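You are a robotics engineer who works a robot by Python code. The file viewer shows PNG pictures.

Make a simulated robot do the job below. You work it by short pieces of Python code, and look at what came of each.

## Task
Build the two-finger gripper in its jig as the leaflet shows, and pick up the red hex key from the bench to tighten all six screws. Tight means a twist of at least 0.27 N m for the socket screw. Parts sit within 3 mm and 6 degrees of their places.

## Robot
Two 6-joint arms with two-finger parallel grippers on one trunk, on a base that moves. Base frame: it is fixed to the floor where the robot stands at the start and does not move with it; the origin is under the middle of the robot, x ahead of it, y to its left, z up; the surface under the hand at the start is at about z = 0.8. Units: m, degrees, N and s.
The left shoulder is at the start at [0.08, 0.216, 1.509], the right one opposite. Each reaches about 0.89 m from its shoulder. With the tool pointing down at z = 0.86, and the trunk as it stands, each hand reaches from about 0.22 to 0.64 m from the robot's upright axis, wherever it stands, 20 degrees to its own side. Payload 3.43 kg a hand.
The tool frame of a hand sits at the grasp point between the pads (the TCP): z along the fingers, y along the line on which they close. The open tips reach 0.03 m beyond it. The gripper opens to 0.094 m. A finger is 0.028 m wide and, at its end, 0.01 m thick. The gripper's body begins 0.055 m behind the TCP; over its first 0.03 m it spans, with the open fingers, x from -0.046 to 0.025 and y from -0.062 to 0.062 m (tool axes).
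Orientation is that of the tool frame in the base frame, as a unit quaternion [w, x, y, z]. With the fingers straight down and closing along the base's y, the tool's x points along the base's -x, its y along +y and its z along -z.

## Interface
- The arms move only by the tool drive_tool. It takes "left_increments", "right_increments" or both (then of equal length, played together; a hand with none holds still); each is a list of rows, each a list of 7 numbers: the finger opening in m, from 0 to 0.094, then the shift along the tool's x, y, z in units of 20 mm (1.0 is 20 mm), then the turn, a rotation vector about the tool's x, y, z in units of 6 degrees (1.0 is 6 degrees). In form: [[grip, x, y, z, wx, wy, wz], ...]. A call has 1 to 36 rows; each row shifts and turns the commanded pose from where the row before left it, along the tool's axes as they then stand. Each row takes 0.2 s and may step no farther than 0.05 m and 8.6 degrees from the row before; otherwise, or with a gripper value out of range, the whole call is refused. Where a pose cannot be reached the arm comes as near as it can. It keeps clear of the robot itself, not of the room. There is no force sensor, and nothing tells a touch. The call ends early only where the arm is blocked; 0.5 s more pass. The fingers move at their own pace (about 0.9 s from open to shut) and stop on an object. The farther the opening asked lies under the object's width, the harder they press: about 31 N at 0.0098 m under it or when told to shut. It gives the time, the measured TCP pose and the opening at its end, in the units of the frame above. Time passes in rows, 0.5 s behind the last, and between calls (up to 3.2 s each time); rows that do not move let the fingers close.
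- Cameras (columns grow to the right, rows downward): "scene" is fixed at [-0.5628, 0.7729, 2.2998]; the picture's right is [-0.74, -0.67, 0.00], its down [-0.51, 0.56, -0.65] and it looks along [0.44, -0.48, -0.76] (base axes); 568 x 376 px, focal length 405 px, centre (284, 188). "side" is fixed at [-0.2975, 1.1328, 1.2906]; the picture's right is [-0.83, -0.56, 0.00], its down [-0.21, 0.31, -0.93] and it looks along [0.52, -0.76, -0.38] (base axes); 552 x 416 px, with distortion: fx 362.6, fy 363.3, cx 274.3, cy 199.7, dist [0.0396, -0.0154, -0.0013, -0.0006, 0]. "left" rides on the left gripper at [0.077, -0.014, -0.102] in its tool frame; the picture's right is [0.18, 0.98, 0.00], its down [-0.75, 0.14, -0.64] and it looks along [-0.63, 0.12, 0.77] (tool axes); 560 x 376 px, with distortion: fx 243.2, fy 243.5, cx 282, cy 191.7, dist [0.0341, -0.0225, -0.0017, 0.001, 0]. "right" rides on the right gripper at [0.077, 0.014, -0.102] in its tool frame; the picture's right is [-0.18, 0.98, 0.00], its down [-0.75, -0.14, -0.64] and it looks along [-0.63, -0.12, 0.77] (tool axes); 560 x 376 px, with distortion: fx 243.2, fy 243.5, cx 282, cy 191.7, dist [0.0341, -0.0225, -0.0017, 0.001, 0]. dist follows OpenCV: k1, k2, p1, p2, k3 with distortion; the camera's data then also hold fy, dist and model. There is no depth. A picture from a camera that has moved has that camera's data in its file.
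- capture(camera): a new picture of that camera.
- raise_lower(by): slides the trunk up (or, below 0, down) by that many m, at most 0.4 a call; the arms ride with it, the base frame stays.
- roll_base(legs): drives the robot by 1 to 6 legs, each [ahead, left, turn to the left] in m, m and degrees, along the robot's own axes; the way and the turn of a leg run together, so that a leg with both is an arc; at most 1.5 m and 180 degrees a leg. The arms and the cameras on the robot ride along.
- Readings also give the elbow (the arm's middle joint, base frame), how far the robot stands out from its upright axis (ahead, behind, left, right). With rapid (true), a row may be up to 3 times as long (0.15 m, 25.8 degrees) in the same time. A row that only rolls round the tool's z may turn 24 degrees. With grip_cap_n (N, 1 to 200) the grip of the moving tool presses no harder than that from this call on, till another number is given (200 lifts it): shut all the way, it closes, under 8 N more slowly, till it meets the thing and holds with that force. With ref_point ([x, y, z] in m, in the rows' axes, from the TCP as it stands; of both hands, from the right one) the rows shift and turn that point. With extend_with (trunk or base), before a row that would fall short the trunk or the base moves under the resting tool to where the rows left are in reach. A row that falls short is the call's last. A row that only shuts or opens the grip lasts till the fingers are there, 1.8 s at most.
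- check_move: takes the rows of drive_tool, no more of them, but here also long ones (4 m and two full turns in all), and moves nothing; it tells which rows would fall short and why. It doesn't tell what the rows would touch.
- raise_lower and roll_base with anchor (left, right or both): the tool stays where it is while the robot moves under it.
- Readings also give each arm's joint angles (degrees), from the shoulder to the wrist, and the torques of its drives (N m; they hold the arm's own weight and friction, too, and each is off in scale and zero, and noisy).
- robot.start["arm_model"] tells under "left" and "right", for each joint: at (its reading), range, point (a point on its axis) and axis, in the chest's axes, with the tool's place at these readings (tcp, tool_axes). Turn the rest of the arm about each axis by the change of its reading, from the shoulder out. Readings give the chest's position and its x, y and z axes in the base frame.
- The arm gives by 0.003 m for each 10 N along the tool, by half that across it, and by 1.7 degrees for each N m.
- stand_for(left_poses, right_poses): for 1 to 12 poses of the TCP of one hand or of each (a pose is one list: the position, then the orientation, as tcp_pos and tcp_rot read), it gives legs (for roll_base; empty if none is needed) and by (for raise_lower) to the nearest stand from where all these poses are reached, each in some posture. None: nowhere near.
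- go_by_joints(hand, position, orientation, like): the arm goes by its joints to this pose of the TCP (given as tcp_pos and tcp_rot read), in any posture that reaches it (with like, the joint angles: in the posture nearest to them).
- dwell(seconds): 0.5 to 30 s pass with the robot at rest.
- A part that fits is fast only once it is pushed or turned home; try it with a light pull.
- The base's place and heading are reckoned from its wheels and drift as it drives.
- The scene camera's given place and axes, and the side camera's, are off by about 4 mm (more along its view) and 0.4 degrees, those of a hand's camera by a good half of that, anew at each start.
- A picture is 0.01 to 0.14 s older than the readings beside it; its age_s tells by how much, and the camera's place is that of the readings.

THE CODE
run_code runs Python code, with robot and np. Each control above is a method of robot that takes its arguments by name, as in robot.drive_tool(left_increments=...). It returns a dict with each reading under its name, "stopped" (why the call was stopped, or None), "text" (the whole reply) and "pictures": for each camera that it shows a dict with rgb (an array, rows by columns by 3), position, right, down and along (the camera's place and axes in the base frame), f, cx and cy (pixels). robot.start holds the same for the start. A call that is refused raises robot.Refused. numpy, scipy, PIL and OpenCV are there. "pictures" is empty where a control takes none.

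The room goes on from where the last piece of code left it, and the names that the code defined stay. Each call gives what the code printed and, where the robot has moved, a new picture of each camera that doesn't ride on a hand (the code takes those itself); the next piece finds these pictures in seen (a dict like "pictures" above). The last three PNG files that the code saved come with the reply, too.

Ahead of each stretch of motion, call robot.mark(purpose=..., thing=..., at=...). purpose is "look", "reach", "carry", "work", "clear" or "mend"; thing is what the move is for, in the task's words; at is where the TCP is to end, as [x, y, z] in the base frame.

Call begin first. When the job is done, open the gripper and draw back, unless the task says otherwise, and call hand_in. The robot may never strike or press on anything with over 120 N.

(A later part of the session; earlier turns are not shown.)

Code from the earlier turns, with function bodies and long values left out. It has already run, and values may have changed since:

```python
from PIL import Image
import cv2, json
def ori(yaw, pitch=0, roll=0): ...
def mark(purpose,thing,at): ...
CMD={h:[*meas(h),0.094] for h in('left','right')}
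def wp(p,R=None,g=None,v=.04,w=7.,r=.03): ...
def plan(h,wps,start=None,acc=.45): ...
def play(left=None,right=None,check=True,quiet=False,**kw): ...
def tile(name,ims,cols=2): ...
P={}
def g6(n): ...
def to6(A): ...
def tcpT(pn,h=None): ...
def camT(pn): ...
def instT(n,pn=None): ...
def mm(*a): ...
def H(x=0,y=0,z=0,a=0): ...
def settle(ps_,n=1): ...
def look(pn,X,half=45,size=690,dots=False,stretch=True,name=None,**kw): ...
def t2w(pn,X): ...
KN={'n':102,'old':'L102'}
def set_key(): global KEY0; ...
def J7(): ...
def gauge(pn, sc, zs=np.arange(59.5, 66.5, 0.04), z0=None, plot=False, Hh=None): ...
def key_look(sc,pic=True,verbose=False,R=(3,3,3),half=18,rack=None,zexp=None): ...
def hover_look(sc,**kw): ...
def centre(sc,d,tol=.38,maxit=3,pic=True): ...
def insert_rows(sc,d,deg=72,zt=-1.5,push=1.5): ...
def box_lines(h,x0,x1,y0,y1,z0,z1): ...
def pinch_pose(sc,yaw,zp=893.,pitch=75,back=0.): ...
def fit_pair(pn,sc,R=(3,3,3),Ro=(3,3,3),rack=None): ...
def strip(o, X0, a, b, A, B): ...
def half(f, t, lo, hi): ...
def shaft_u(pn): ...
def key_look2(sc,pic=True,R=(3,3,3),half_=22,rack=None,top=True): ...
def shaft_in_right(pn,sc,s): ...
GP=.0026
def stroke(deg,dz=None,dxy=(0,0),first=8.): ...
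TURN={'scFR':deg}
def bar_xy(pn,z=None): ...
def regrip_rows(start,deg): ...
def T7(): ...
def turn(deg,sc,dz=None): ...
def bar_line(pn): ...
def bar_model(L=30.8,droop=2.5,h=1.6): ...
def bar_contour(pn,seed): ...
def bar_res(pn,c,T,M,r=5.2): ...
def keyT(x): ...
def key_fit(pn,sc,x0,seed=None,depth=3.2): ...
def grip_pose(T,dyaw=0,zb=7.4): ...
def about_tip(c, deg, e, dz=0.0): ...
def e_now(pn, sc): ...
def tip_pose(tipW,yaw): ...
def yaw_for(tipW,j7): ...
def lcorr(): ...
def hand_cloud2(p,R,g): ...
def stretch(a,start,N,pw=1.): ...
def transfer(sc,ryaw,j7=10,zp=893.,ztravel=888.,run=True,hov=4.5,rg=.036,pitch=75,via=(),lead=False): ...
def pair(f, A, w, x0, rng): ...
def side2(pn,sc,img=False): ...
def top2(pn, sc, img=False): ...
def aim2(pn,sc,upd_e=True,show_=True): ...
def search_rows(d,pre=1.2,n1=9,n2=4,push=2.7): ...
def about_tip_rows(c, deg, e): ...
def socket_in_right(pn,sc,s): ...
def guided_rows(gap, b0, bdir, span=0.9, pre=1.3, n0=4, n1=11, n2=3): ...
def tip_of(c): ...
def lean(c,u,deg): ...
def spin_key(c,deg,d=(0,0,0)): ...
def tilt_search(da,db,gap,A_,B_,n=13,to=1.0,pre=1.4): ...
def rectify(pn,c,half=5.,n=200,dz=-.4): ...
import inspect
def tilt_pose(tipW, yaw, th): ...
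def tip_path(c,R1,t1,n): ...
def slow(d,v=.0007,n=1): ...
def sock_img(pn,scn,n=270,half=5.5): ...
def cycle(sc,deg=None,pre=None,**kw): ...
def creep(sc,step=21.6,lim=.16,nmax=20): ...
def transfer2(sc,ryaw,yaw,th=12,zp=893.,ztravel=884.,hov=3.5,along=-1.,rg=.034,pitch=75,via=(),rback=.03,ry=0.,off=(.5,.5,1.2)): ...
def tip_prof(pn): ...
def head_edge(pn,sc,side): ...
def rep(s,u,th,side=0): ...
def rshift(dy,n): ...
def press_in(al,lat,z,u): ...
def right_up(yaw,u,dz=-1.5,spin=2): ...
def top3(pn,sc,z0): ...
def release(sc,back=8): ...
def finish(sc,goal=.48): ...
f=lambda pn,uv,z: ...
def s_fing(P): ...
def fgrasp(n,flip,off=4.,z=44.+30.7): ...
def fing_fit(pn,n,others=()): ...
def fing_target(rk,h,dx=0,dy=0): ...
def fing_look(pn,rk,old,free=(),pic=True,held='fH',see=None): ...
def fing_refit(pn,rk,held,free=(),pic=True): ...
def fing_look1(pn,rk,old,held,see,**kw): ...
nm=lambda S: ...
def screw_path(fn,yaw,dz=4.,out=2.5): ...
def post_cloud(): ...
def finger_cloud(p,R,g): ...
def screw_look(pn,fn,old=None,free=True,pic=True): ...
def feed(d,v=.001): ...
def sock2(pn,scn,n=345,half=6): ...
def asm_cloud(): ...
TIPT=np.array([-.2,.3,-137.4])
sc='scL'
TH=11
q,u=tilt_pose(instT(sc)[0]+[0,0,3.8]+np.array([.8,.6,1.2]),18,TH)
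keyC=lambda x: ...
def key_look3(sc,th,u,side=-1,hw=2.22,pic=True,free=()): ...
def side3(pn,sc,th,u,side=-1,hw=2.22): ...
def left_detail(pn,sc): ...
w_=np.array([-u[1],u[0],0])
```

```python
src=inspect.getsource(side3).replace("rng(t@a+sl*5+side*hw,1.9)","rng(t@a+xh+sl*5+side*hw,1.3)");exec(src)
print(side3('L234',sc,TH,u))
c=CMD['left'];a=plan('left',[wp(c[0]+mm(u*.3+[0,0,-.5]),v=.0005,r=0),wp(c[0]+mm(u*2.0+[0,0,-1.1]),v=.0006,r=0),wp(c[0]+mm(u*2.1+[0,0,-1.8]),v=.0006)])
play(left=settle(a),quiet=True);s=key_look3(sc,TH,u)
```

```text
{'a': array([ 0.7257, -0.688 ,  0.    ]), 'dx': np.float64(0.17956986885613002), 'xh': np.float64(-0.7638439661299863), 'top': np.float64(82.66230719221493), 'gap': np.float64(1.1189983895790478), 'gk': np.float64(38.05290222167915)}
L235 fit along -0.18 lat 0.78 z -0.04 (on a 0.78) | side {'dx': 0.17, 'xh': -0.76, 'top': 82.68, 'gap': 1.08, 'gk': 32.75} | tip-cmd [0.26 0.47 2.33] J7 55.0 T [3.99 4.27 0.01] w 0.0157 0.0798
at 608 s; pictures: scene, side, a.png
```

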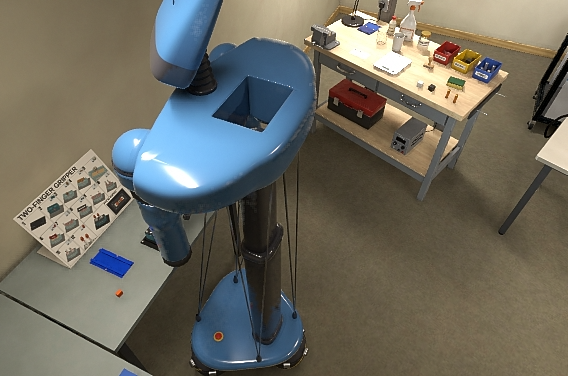

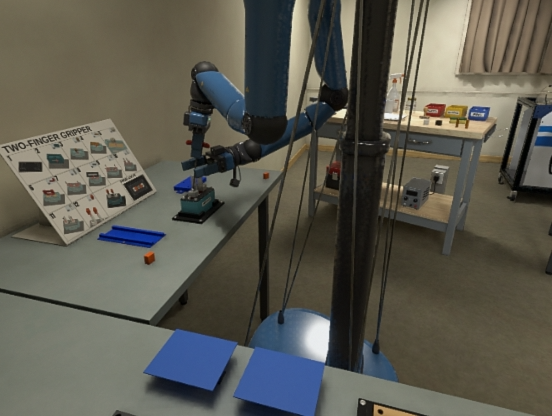

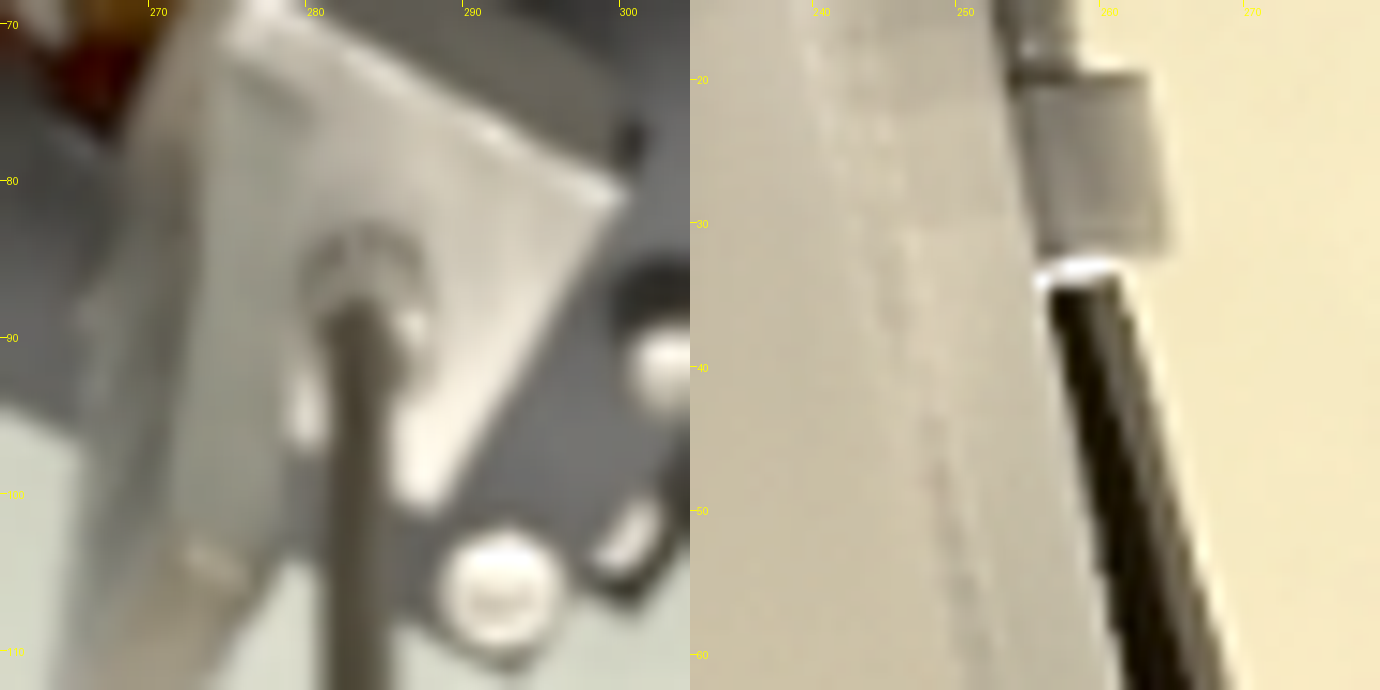

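```python
ims=[]
for q in('L231','L233','L234','L235'):
    c=instT(sc)[0];A=np.linspace(-8,8,340);S=strip(q,c,-w_*1.,-u*1.,A,A);lo,hi=np.percentile(S,[1,99.5]);S=(np.clip((S-lo)/(hi-lo),0,1)*255).astype(np.uint8).copy()
    cv2.circle(S,(170,170),int(4.1*340/16),(255,0,0),1);cv2.circle(S,(170,170),int(2.4*340/16),(0,255,0),1)
    cp=camT(q)[0];hexp=[]
    for k in range(7):
        X=t2w(q,TIPT+[2.31*np.cos(k*np.pi/3),2.31*np.sin(k*np.pi/3),0]);X=cp+(X-cp)*(c[2]-cp[2])/(X[2]-cp[2]);hexp.append([170+(X-c)@(-w_)*340/16,170+(X-c)@(-u)*340/16])
    cv2.polylines(S,[np.array(hexp).astype(np.int32)],False,(255,255,0),1);ims.append(S)
r2=[]
for q in('L174','L176','L182','L184'):
    un=np.array([-np.cos(np.radians(51)),-np.sin(np.radians(51)),0]);wn=np.array([-un[1],un[0],0]);c=instT('scNR')[0].copy();c[2]=H(0,0,64.7)[0][2]
    S=strip(q,c,-wn,-un,A,A);lo,hi=np.percentile(S,[1,99.5]);S=(np.clip((S-lo)/(hi-lo),0,1)*255).astype(np.uint8).copy();cv2.circle(S,(170,170),int(4.1*340/16),(255,0,0),1);cv2.circle(S,(170,170),int(2.4*340/16),(0,255,0),1);r2.append(S)
Image.fromarray(np.vstack([np.hstack(ims),np.hstack(r2)])).save('a.png')
```

```text
at 608 s; pictures: a.png
```

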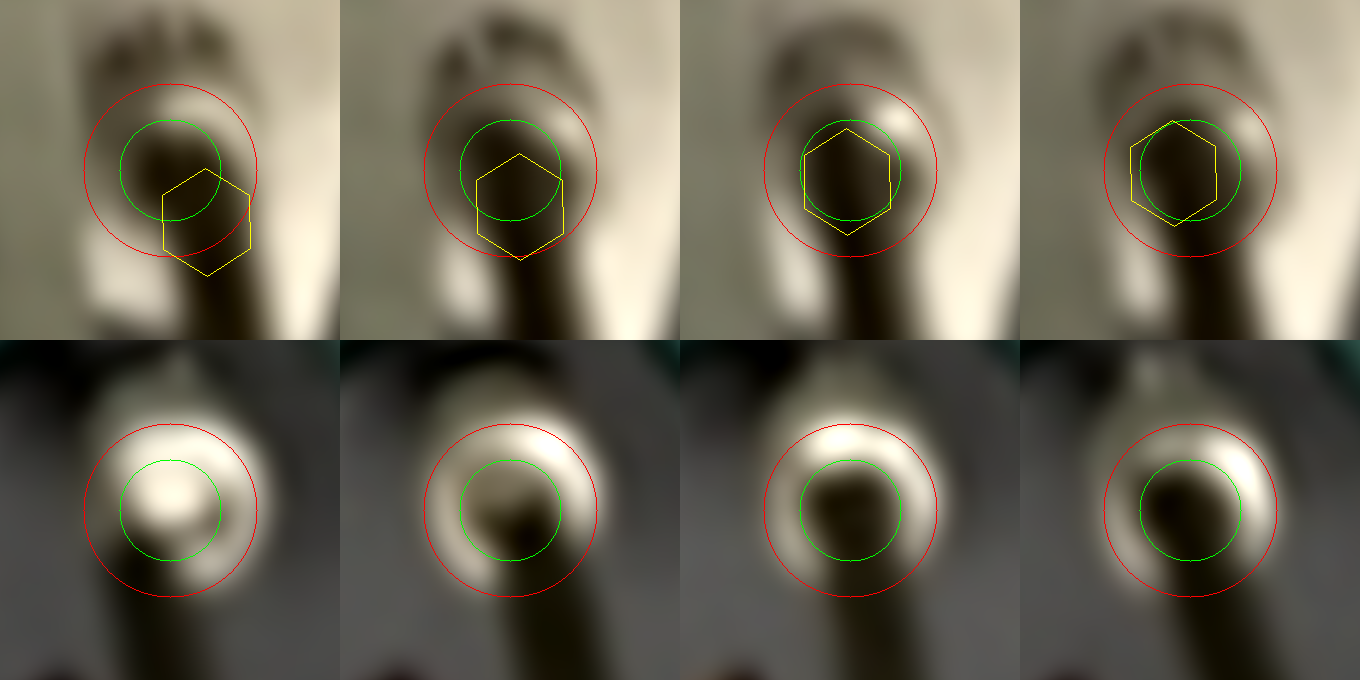

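```python
TIPT=np.array([-1.2,.25,-137.2]);set_key();c=CMD['left'];mark('mend','socket screw of the left finger',c[0])
a=plan('left',[wp(c[0]+mm(u*-2.1+[0,0,3.0]),v=.0015,r=0),wp(c[0]+mm(u*-3.4+w_*-.3+[0,0,2.4]),v=.0005)])
play(left=settle(a),quiet=True);s=key_look3(sc,TH,u);left_detail('L%d'%KN['n'],sc)
```

```text
L236 fit along 0.46 lat 0.29 z 0.45 (on a 0.04) | side {'dx': -0.2, 'xh': -0.62, 'top': 82.64, 'gap': 1.18, 'gk': 33.16} | tip-cmd [-2.29 -0.17  0.42] J7 54.1 T [ 7.02  6.25 -0.03] w 0.0157 0.0798
     [276 277 278 279 280 281 282 283 284 285 286 287 288 289]
[[ 79 113 112 113 114 116 118 119 120 123 130 137 144 147 145]
 [ 80 114 112 114 114 113 112 113 117 121 129 136 141 146 145]
 [ 81 114 113 114 114 109 105 107 115 121 128 133 136 141 144]
 [ 82 113 114 114 112 106 102 102 108 114 120 126 130 136 141]
 [ 83 112 112 113 111 105  95  85  85  85  92 105 123 134 141]
 [ 84 112 111 112 110  97  77  72  96  88  82  81 107 133 142]
 [ 85 111 110 112 108  86  70  73  91  91  91  86  96 130 143]
 [ 86 109 109 112 105  84  75  79  92 103 107 103 102 126 144]
 [ 87 109 109 111 104  86  80  81 102 124 120 115 109 123 146]
 [ 88 111 109 111 104  88  81  65  65  82 102 122 121 123 149]
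 [ 89 111 111 111 102  85  69  52  44  52  82 122 141 130 154]
 [ 90 111 111 110 104  89  71  51  43  50  70 104 133 131 156]
 [ 91 110 110 110 109 103  81  51  43  51  65  91 118 128 159]
 [ 92 109 109 109 115 115  92  54  42  51  64  85 111 135 164]
 [ 93 108 108 111 127 137 108  57  40  50  65  90 123 156 171]
 [ 94 108 106 112 137 159 132  67  37  48  68 108 150 173 176]
 [ 95 109 108 115 143 169 145  74  37  47  77 131 169 177 178]]
tip [array([282.79,  89.52]), array([283.14,  87.64])] shaft [282.84  99.07] [138. 145. 135.  93.  49.  40.  50.  64.  71.  72.] head [283.02  89.79] [283.29  85.52] hole [283.48  82.67]
at 610 s; pictures: scene, side, a.png
```

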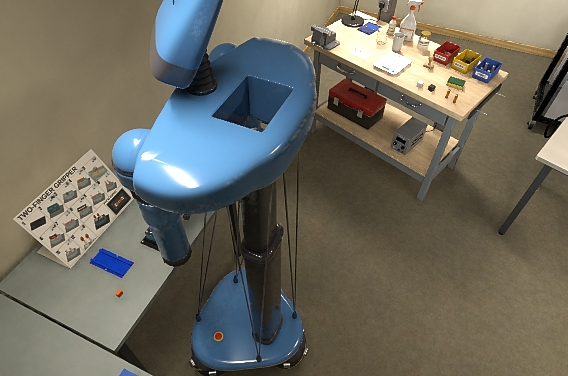

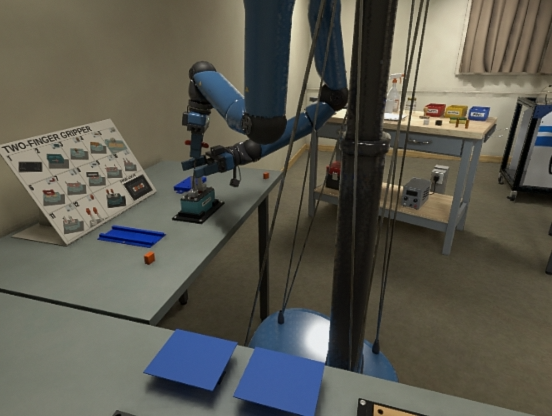

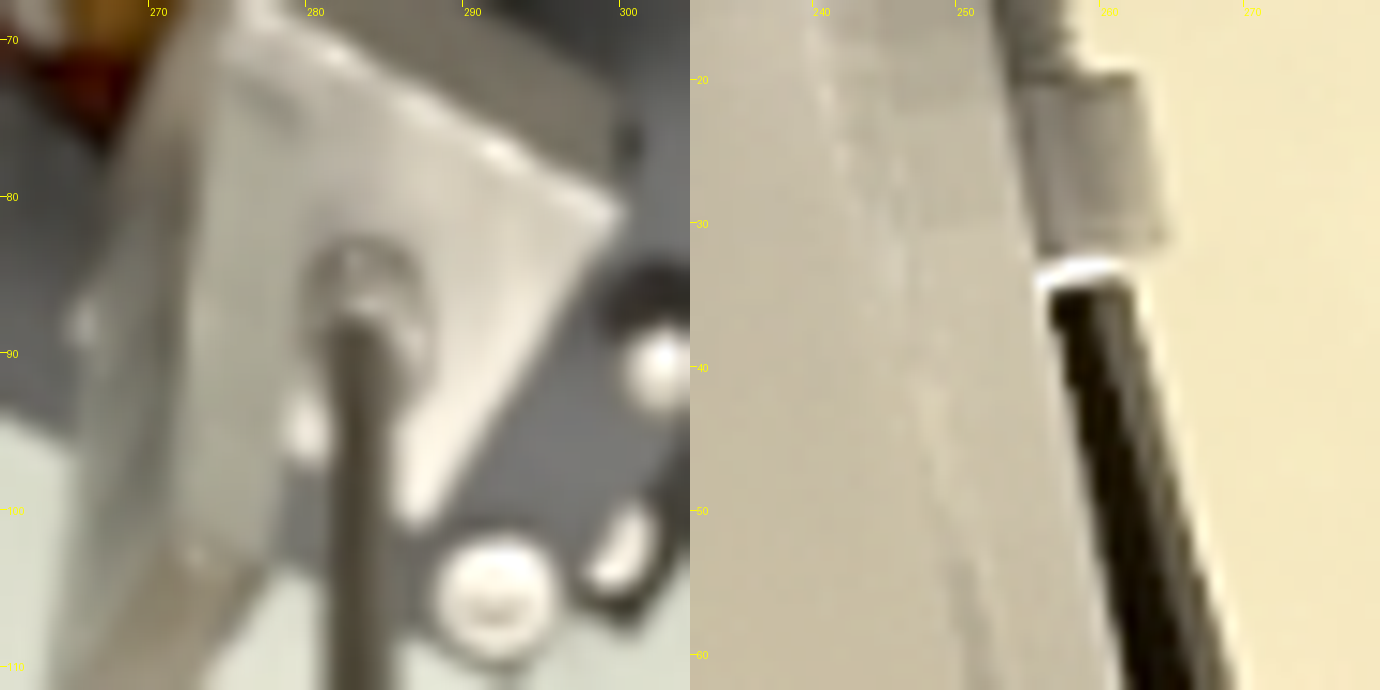

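```python
TIPT=np.array([-1.2,.65,-137.2]);set_key()
play(left=slow(u*-.9+[0,0,-.2],v=.0004),quiet=True);s=key_look3(sc,TH,u)
```

```text
L237 fit along 0.40 lat -0.18 z 0.72 (on a -0.35) | side {'dx': -0.18, 'xh': -0.64, 'top': 82.64, 'gap': 1.12, 'gk': 51.83} | tip-cmd [-3.05 -0.33  0.89] J7 54.1 T [ 6.3   6.16 -0.02] w 0.0157 0.0798
at 611 s; pictures: scene, side, a.png
```

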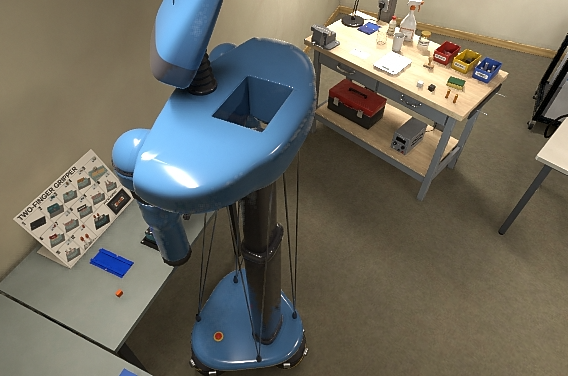

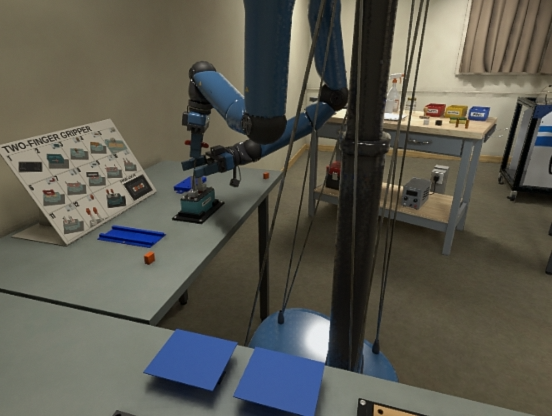

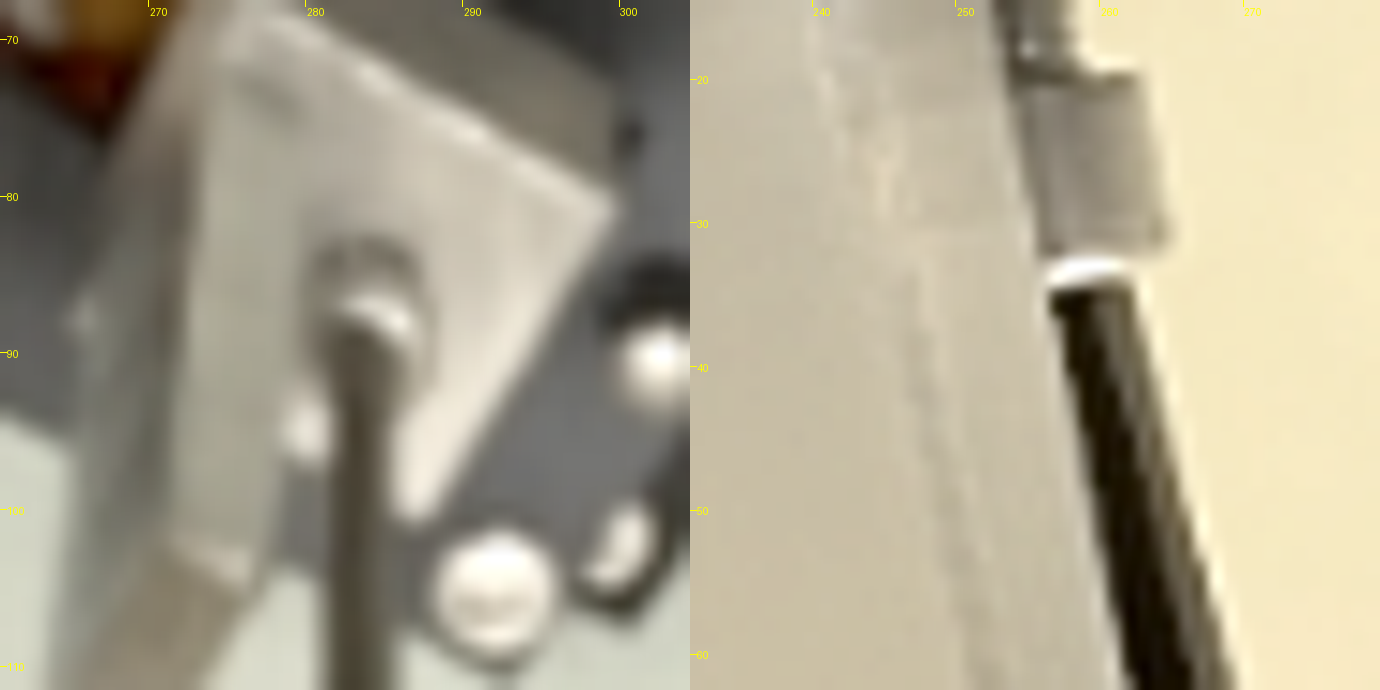

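```python
play(left=slow(u*.3+[0,0,1.6],v=.0008),quiet=True);s=key_look3(sc,TH,u)
```

```text
L238 fit along -1.50 lat -0.79 z 0.30 (on a 0.03) | side {'dx': 0.15, 'xh': -0.51, 'top': 82.79, 'gap': 1.18, 'gk': 59.08} | tip-cmd [-1.29  0.96 -1.13] J7 54.0 T [7.88 7.46 0.01] w 0.0157 0.0798
at 612 s; pictures: scene, side, a.png
```

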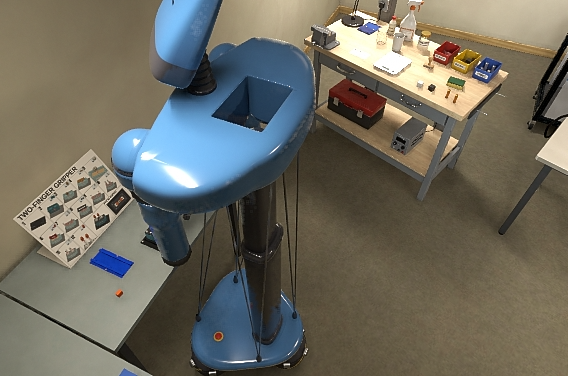

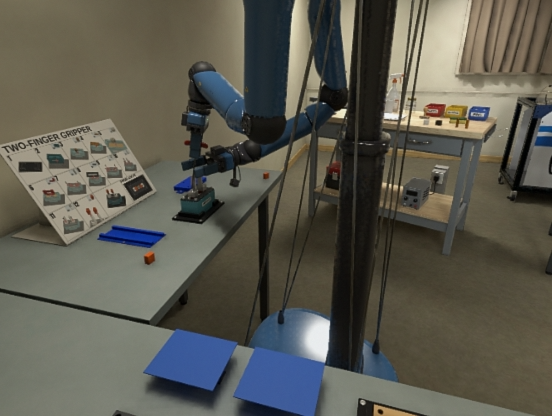

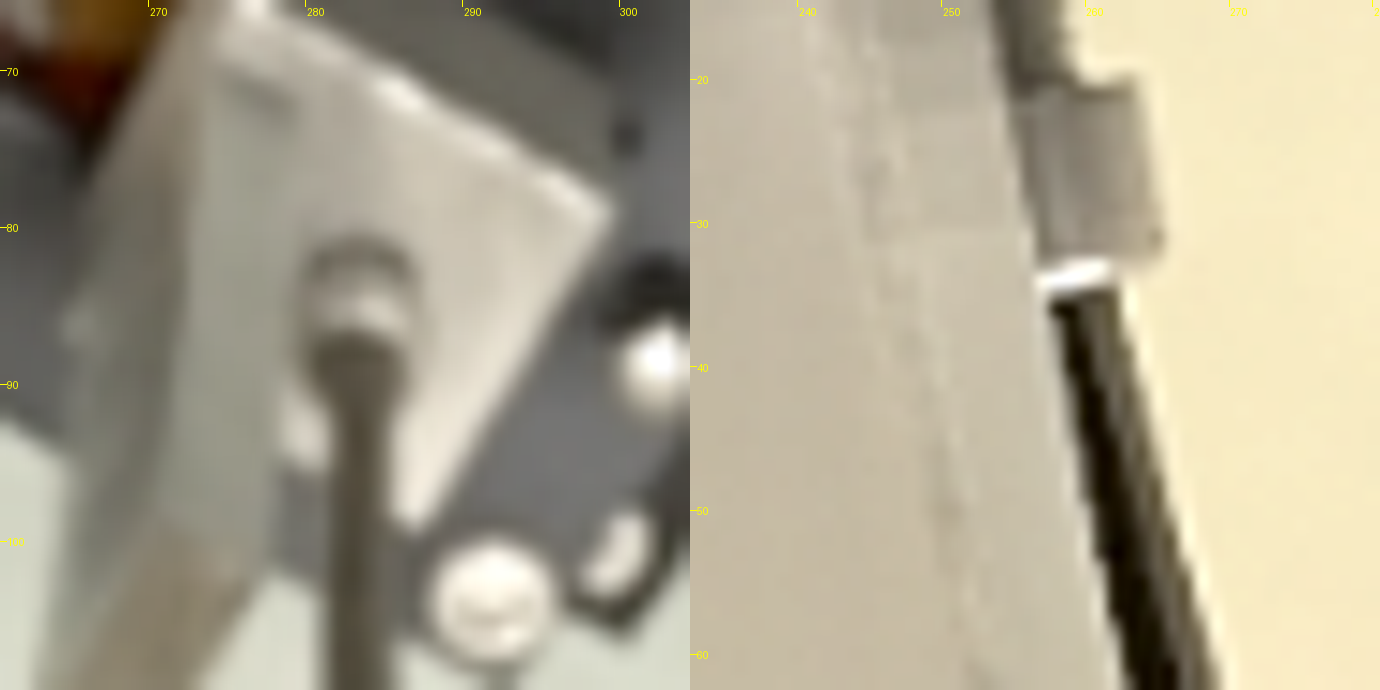

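```python
mark('work','socket screw of the left finger',CMD['left'][0]+mm(0,0,-4))
play(left=slow(u*.5+w_*.6+[0,0,-.8],v=.0004),quiet=True);s=key_look3(sc,TH,u)
```

```text
L239 fit along -0.59 lat 0.00 z 0.32 (on a 0.29) | side {'dx': 0.35, 'xh': -0.59, 'top': 82.64, 'gap': 1.34, 'gk': 42.31} | tip-cmd [-1.43  0.57 -0.31] J7 54.3 T [ 7.43  7.   -0.07] w 0.0157 0.0798
at 613 s; pictures: scene, side, a.png
```

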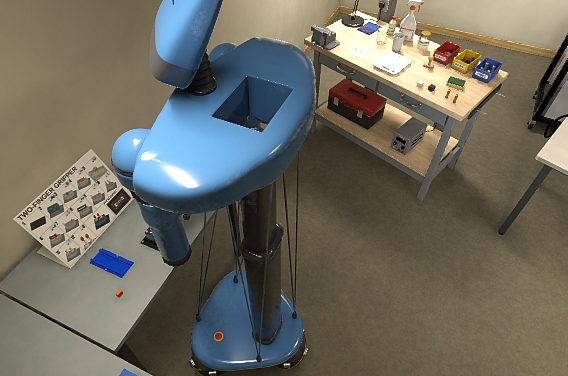

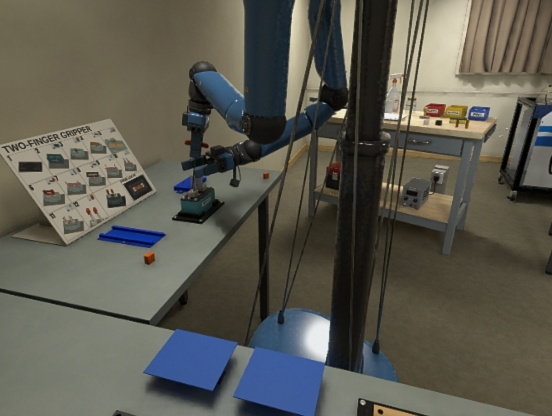

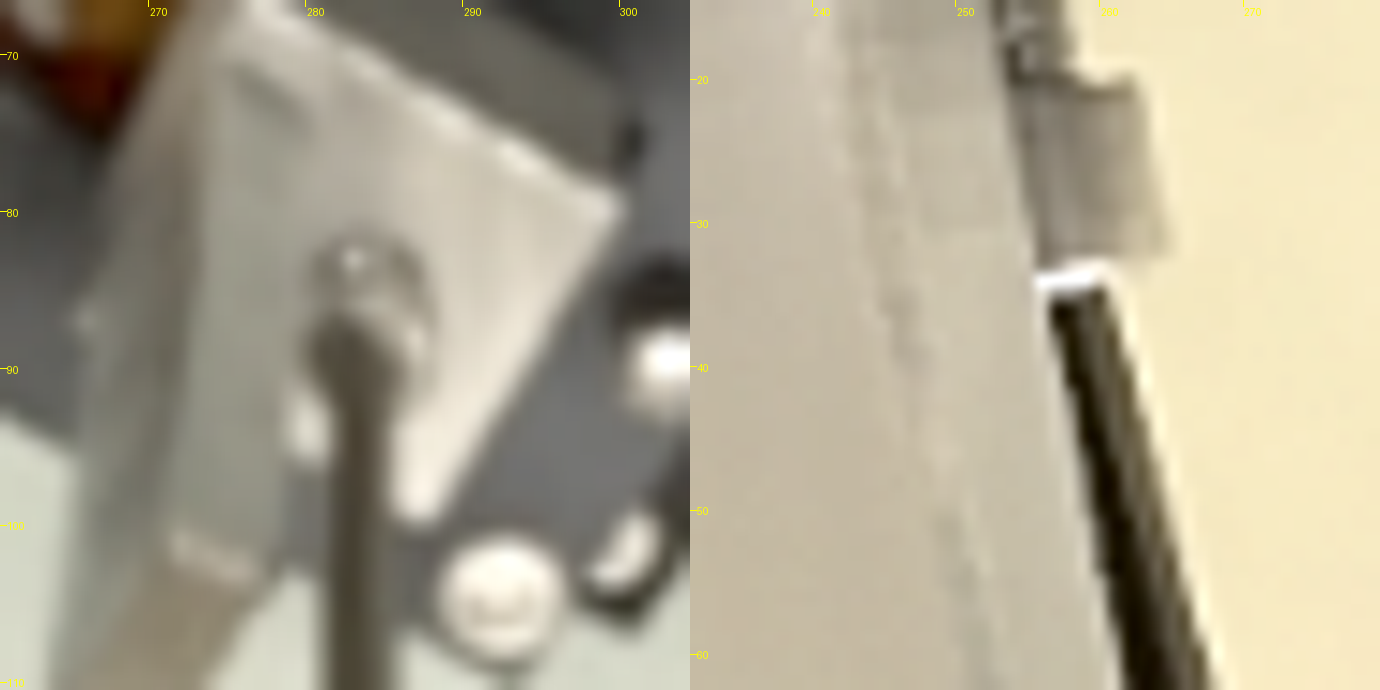

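```python
c=CMD['left'];a=plan('left',[wp(c[0]+mm(w_*-.3+[0,0,-1.0]),v=.0005,r=0),wp(c[0]+mm(w_*-.4+u*1.6+[0,0,-1.5]),v=.0006,r=0),wp(c[0]+mm(w_*-.4+u*1.7+[0,0,-2.2]),v=.0006)])
play(left=settle(a),quiet=True);s=key_look3(sc,TH,u)
```

```text
L240 fit along -0.33 lat -0.36 z -1.31 (on a -0.16) | side {'dx': 0.05, 'xh': -0.6, 'top': 82.81, 'gap': 1.13, 'gk': 20.15} | tip-cmd [-0.9   0.92  0.26] J7 54.6 T [ 6.62  6.44 -0.02] w 0.0157 0.0798
at 614 s; pictures: scene, side, a.png
```

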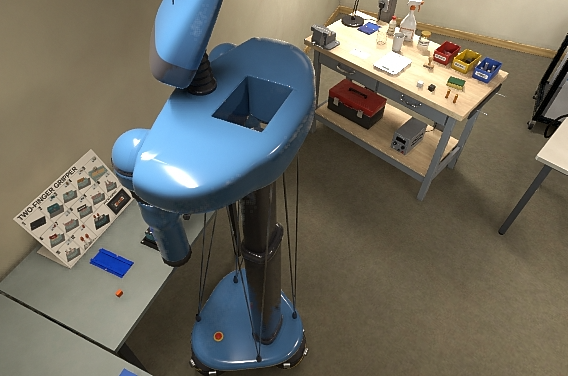

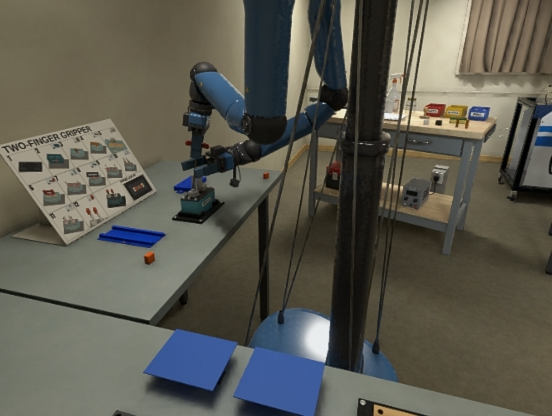

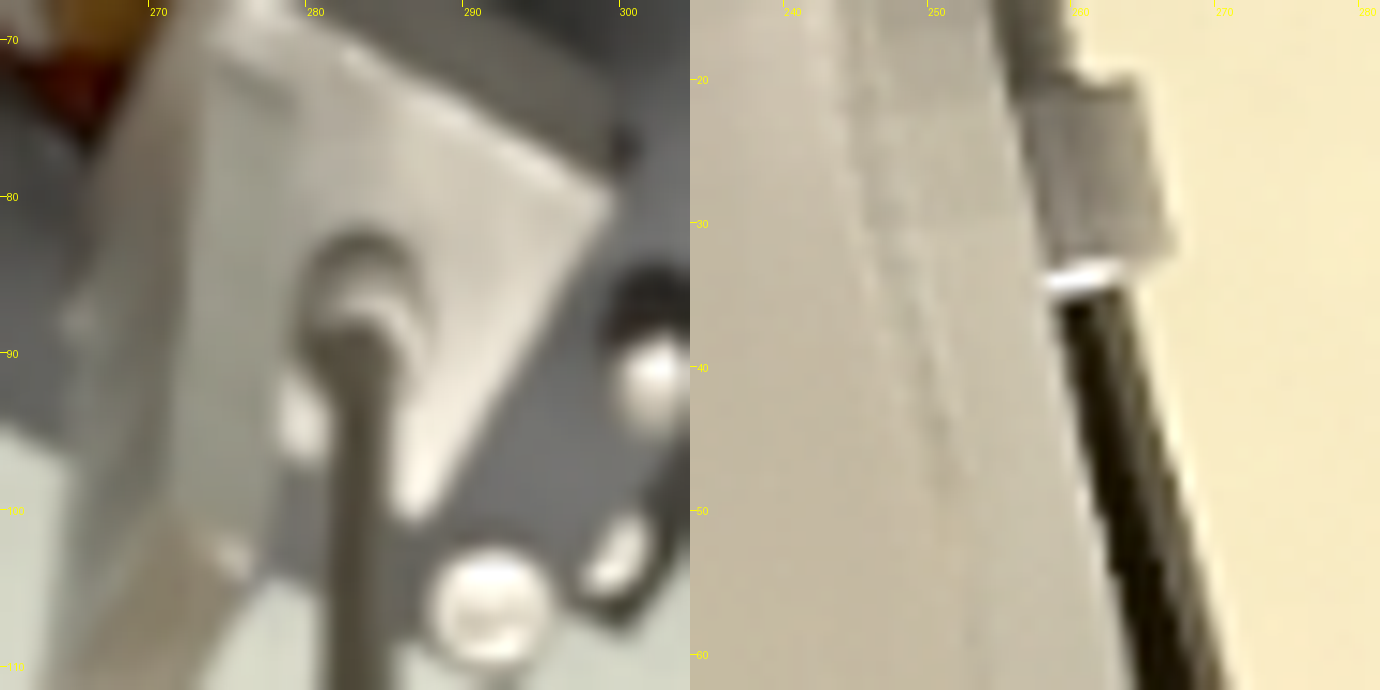

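```python
pn='L%d'%KN['n'];sy=socket_in_right(pn,sc,s);print(sy)
c=CMD['left'];a=settle(tip_path(c,ori(16),tip_of(c)+[0,0,-2.3]-u*.9,5));b=[[p,R,.03] for p,R,g in rshift(sy[1]-.3,len(a))]
play(left=a,right=b,quiet=True);KN['obs_same']=False;s=key_look3(sc,0,u,free=['fL']);pn='L%d'%KN['n'];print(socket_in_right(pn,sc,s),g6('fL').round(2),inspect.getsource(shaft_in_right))
T=tcpT(pn);print('axis',(T[0]+T[1][:,2]*137.2-instT(sc)[0]).round(2))
tile('b.png',[look(pn+'o',instT(sc)[0]+[0,0,45],half=90,dots=True)])
```

```text
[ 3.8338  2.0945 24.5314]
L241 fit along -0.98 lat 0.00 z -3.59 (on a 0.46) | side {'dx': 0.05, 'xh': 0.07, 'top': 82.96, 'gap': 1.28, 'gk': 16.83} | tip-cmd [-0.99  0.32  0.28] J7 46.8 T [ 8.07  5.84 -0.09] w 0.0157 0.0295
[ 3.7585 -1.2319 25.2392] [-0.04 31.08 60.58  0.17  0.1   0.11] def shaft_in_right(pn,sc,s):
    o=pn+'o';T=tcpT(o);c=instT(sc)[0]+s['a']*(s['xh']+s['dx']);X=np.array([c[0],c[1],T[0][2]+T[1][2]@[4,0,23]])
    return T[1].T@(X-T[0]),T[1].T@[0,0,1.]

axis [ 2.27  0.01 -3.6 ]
at 616 s; pictures: scene, side, a.png, b.png
```

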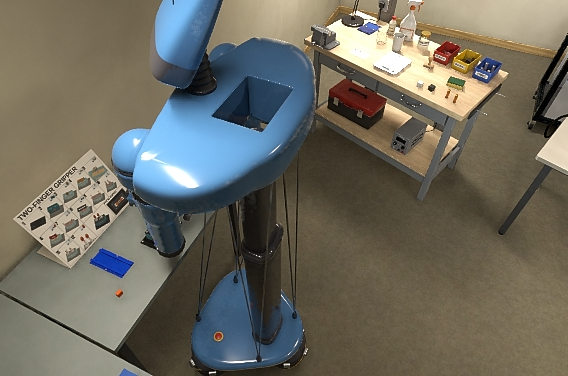

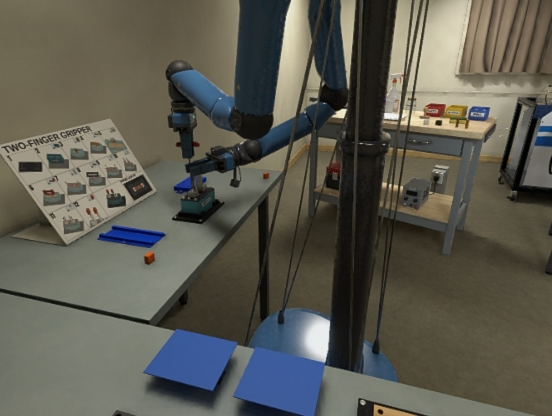

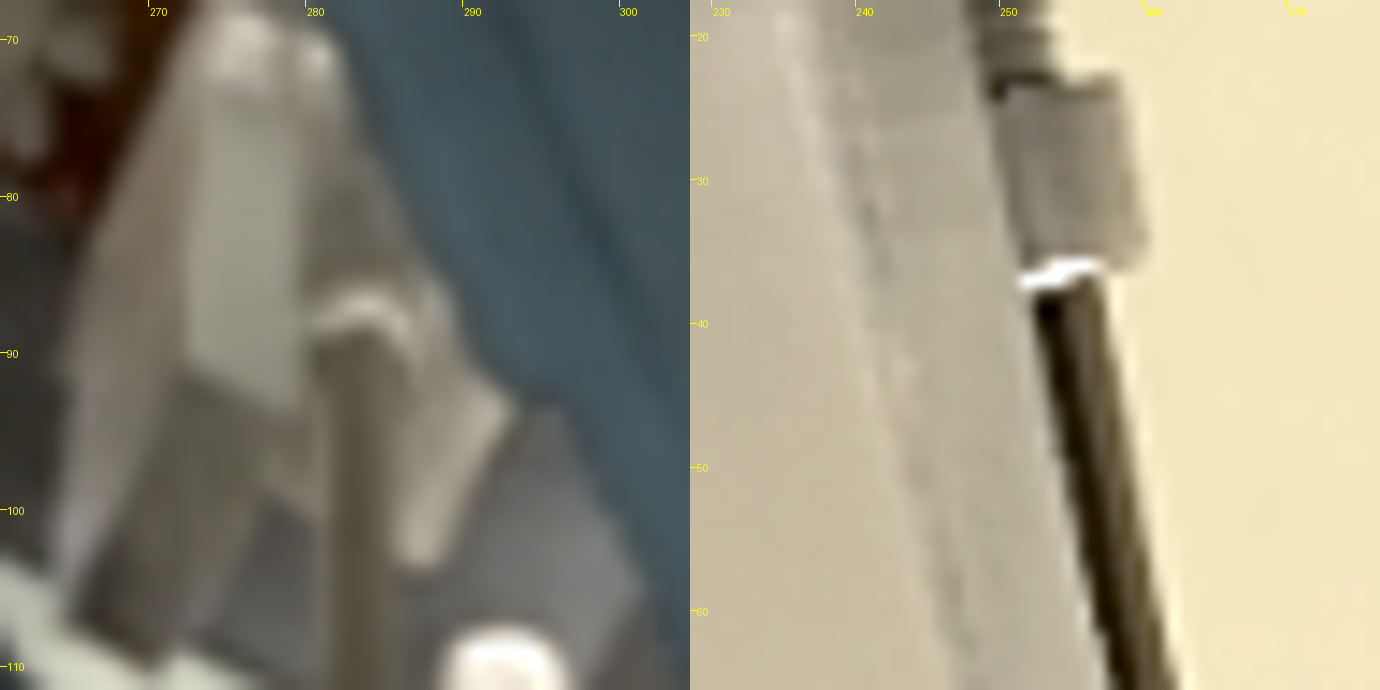

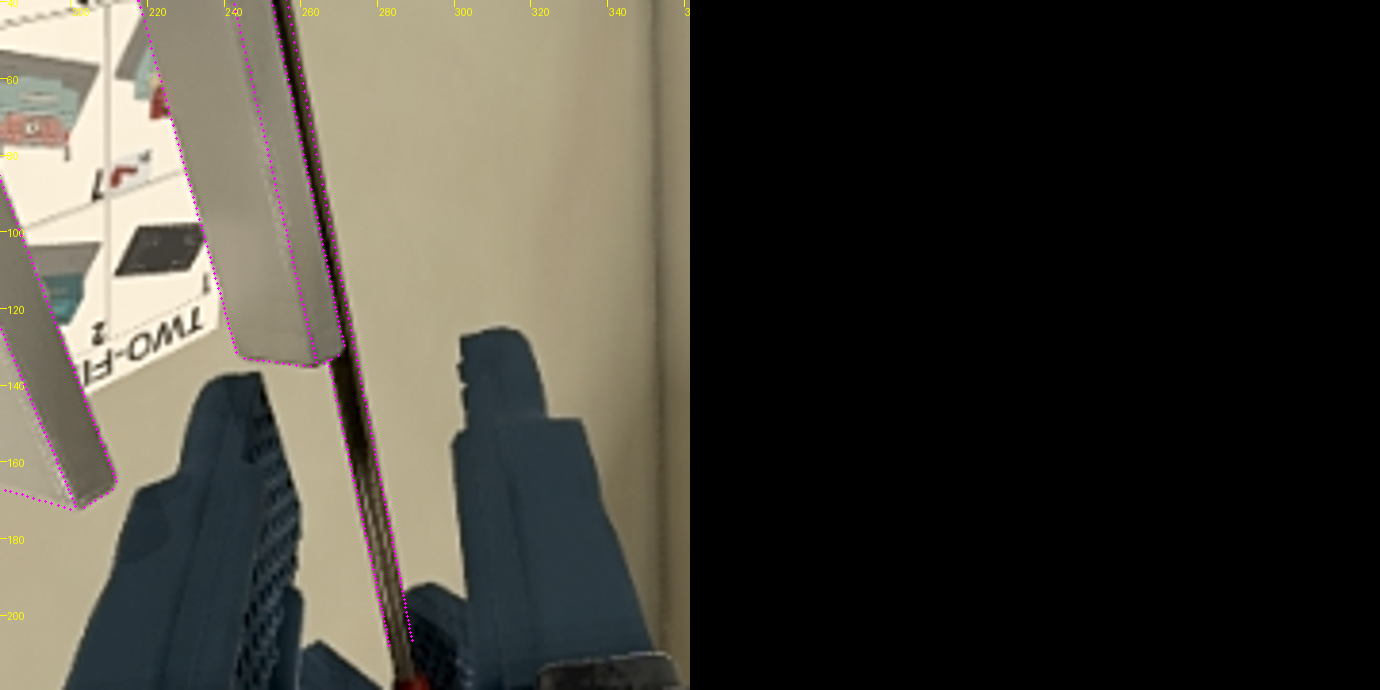

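```python
cr=CMD['right'];TURN[sc]=0;deg=J7()+170.5;a=stroke(deg,dz=0.,dxy=(-1.4,0))
b=[[cr[0]+cr[1]@mm(0,-.8,2.5)*min(1,(i+1)/3),cr[1],GP] for i in range(len(a))]
play(left=a,right=b,quiet=True);TURN[sc]+=deg;KN['obs_same']=False;P[sc+'.z']=82.7-TURN[sc]/450;s=key_look3(sc,0,u,free=['fL'],pic=False);pn='L%d'%KN['n'];print(TURN[sc],socket_in_right(pn,sc,s))
def side_img(pn,sc,s,z0=74.4):
    o=pn+'o';c=instT(sc)[0].copy();c[2]=H(0,0,z0)[0][2];A=np.arange(-7,5.01,.04);B=np.arange(-3,12.01,.04);S=strip(o,c,s['a'],np.array([0,0,1.]),A,B)[::-1];S=np.clip((S-S.min())/(S.max()-S.min())*255,0,255).astype(np.uint8).copy()
    for z in range(-2,12):cv2.line(S,(0,int((12-z)/.04)),(25 if z%5 else 60,int((12-z)/.04)),(255,0,0),1)
    return S
SI=[side_img('L241',sc,s),side_img(pn,sc,s)];Image.fromarray(np.hstack(SI)).save('a.png')
T=tcpT(pn);print('axis',(T[0]+T[1][:,2]*137.2-instT(sc)[0]).round(2))
```

```text
L242 fit along -1.56 lat 0.20 z -3.30 (on a 0.90) | side {'dx': 0.23, 'xh': -0.24, 'top': 82.5, 'gap': 1.48, 'gk': 26.54} | tip-cmd [-1.78  1.29  0.19] J7 -170.4 T [ 9.86  7.33 -0.05] w 0.0157 0.004
217.3 [ 4.0299  0.2418 22.7091]
axis [ 0.64  1.32 -3.28]
at 618 s; pictures: scene, side, a.png
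```

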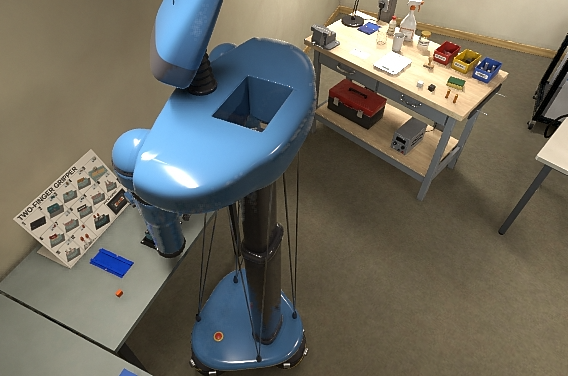

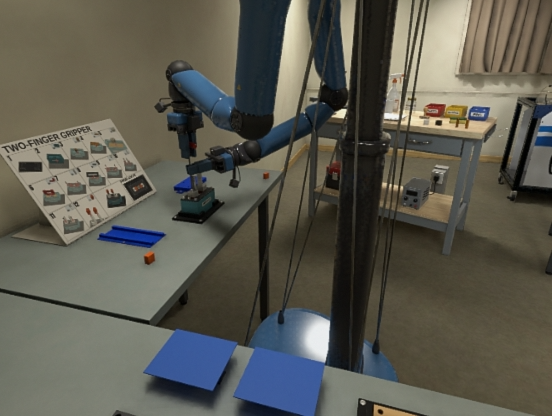

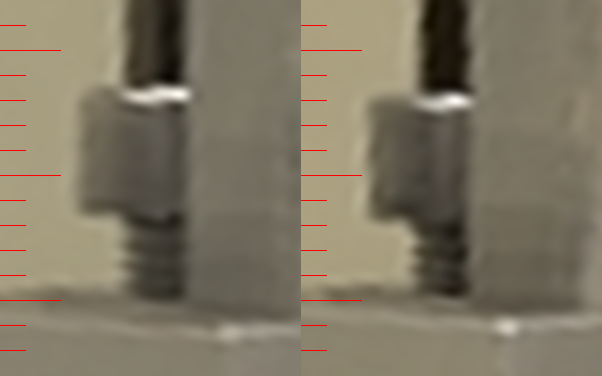

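```python
def look_gap(sc,z0=82.7):
    P[sc+'.z']=z0-TURN[sc]/450;s=key_look3(sc,0,u,free=['fL' if sc=='scL' else 'fR'],pic=False,side=SIDE);pn='L%d'%KN['n'];SI.append(side_img(pn,sc,s));Image.fromarray(np.hstack(SI[-4:])).save('a.png');print(TURN[sc],g6('fL').round(2),g6('fR').round(2));return s
SIDE=-1
cycle(sc,pre=(-.3,-.5,1.0));s=look_gap(sc)
assert abs(s['top']-P[sc+'.z'])<.6
cycle(sc);s=look_gap(sc)
```

```text
regrip w 0.0157 T7 -0.02 J7 170.8
(578, -170.5, -0.06, 0.0156, np.float64(-0.56))
L243 fit along -2.50 lat 2.29 z -3.80 (on a 3.20) | side {'dx': 2.15, 'xh': 0.23, 'top': 81.58, 'gap': 1.44, 'gk': 2.42} | tip-cmd [ 0.81  0.23 -1.35] J7 -170.5 T [ 9.32  6.51 -0.06] w 0.0156 0.0038
577.7 [ 0.23 30.98 60.6  -1.24  0.02  0.08] [  0.45 -31.19  60.55 179.14   0.02  -0.09]
regrip w 0.0157 T7 -0.04 J7 170.3
(938, -170.3, -0.06, 0.0156, np.float64(-0.48))
L244 fit along -2.18 lat 1.96 z -4.05 (on a 2.76) | side {'dx': 2.13, 'xh': 0.43, 'top': 80.78, 'gap': 1.32, 'gk': 1.99} | tip-cmd [ 0.29  0.6  -1.64] J7 -170.3 T [ 8.1   6.67 -0.06] w 0.0156 0.0041
937.5 [ 0.53 30.7  60.58 -2.25 -0.01  0.1 ] [  0.45 -31.19  60.55 179.14   0.02  -0.09]
at 638 s; pictures: scene, side, a.png
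```

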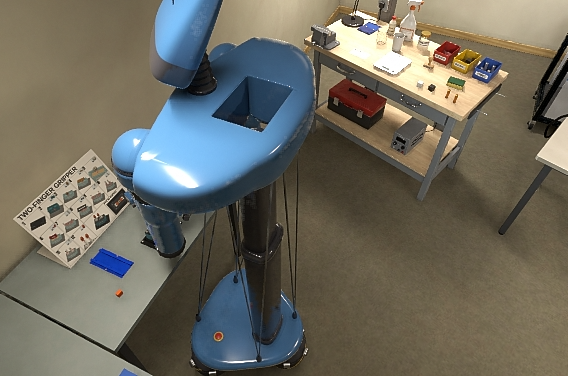

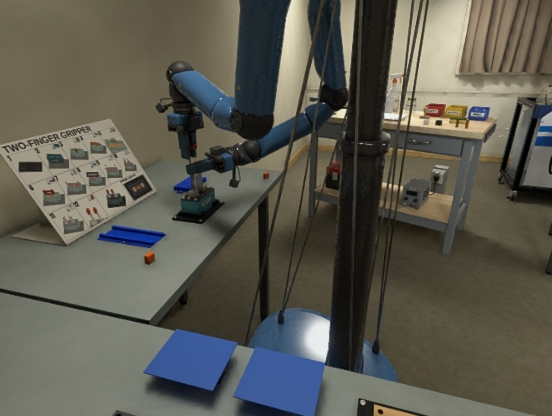

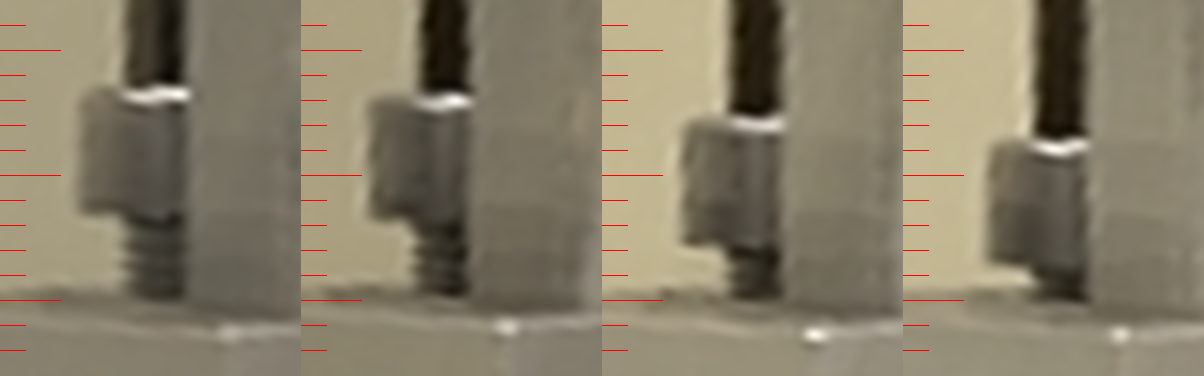

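```python
cl,cr=CMD['left'],CMD['right'];play(left=[[cl[0]+mm(-1.1,.6,0),cl[1],0]],right=[[cr[0]+cr[1]@mm(0,.6,0),cr[1],cr[2]]],quiet=True);KN['obs_same']=False
cycle(sc,grip_cap_n=24);s=look_gap(sc)
```

```text
regrip w 0.0157 T7 -0.06 J7 170.3
(1297, -170.6, 0.01, 0.0158, np.float64(-0.15))
L245 fit along -1.71 lat 0.69 z -4.06 (on a 1.41) | side {'dx': 0.27, 'xh': 0.06, 'top': 80.03, 'gap': 1.31, 'gk': 15.61} | tip-cmd [ 0.27  1.01 -1.7 ] J7 -170.6 T [9.1  6.85 0.01] w 0.0158 0.0041
1297.4 [ 0.89 31.37 60.65 -2.27 -0.    0.03] [  0.45 -31.19  60.55 179.14   0.02  -0.09]
at 650 s; pictures: scene, side, a.png
```

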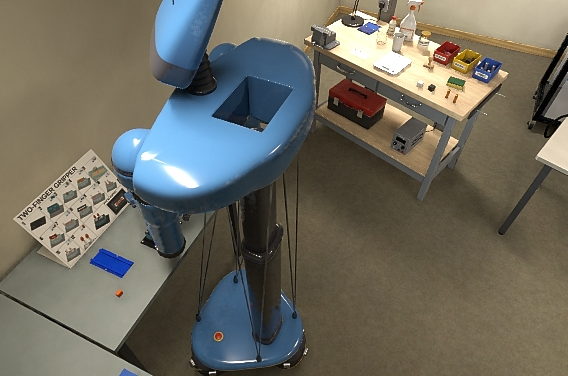

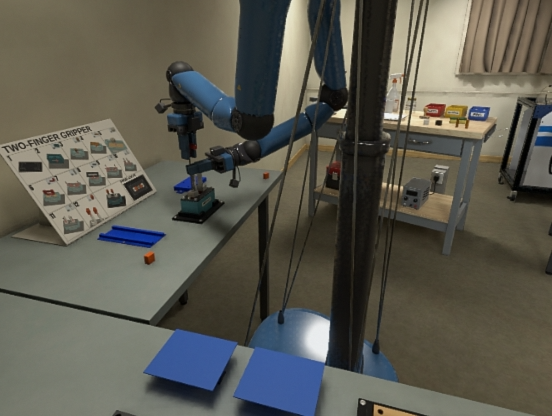

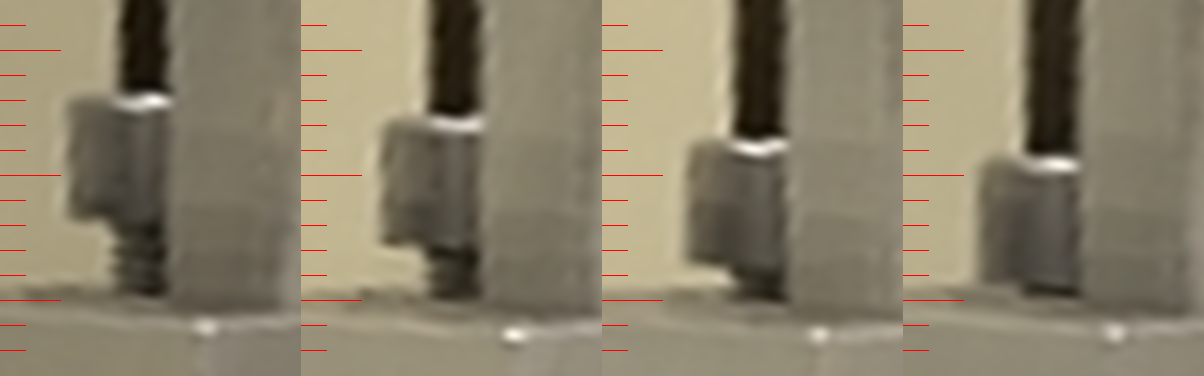

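```python
cycle(sc,deg=0,pre=(0,0,0.01));ok=-T7()>.16
if not ok:turn(45,sc);ok=-T7()>.16 or creep(sc,nmax=11)
print(ok);s=look_gap(sc)
```

```text
regrip w 0.0158 T7 -0.03 J7 170.5
(1361, 125.6, -0.02, 0.0158, np.float64(-0.28))
(1383, 104.1, 0.01, 0.0158, np.float64(-0.41))
(1404, 82.6, 0.04, 0.0158, np.float64(-0.28))
(1426, 60.9, -0.15, 0.0158, np.float64(-0.41))
(1448, 40.2, -0.49, 0.016, np.float64(-1.18))
True
L246 fit along 0.67 lat -1.89 z -3.75 (on a -1.99) | side {'dx': -0.89, 'xh': 0.23, 'top': 79.72, 'gap': 1.18, 'gk': 20.72} | tip-cmd [-0.24  1.06 -1.63] J7 40.2 T [10.77  7.59 -0.49] w 0.016 0.0043
1447.6999999999998 [ 0.39 30.78 60.64 -4.23 -0.09 -0.15] [  0.45 -31.19  60.55 179.14   0.02  -0.09]
at 661 s; pictures: scene, side, a.png
```

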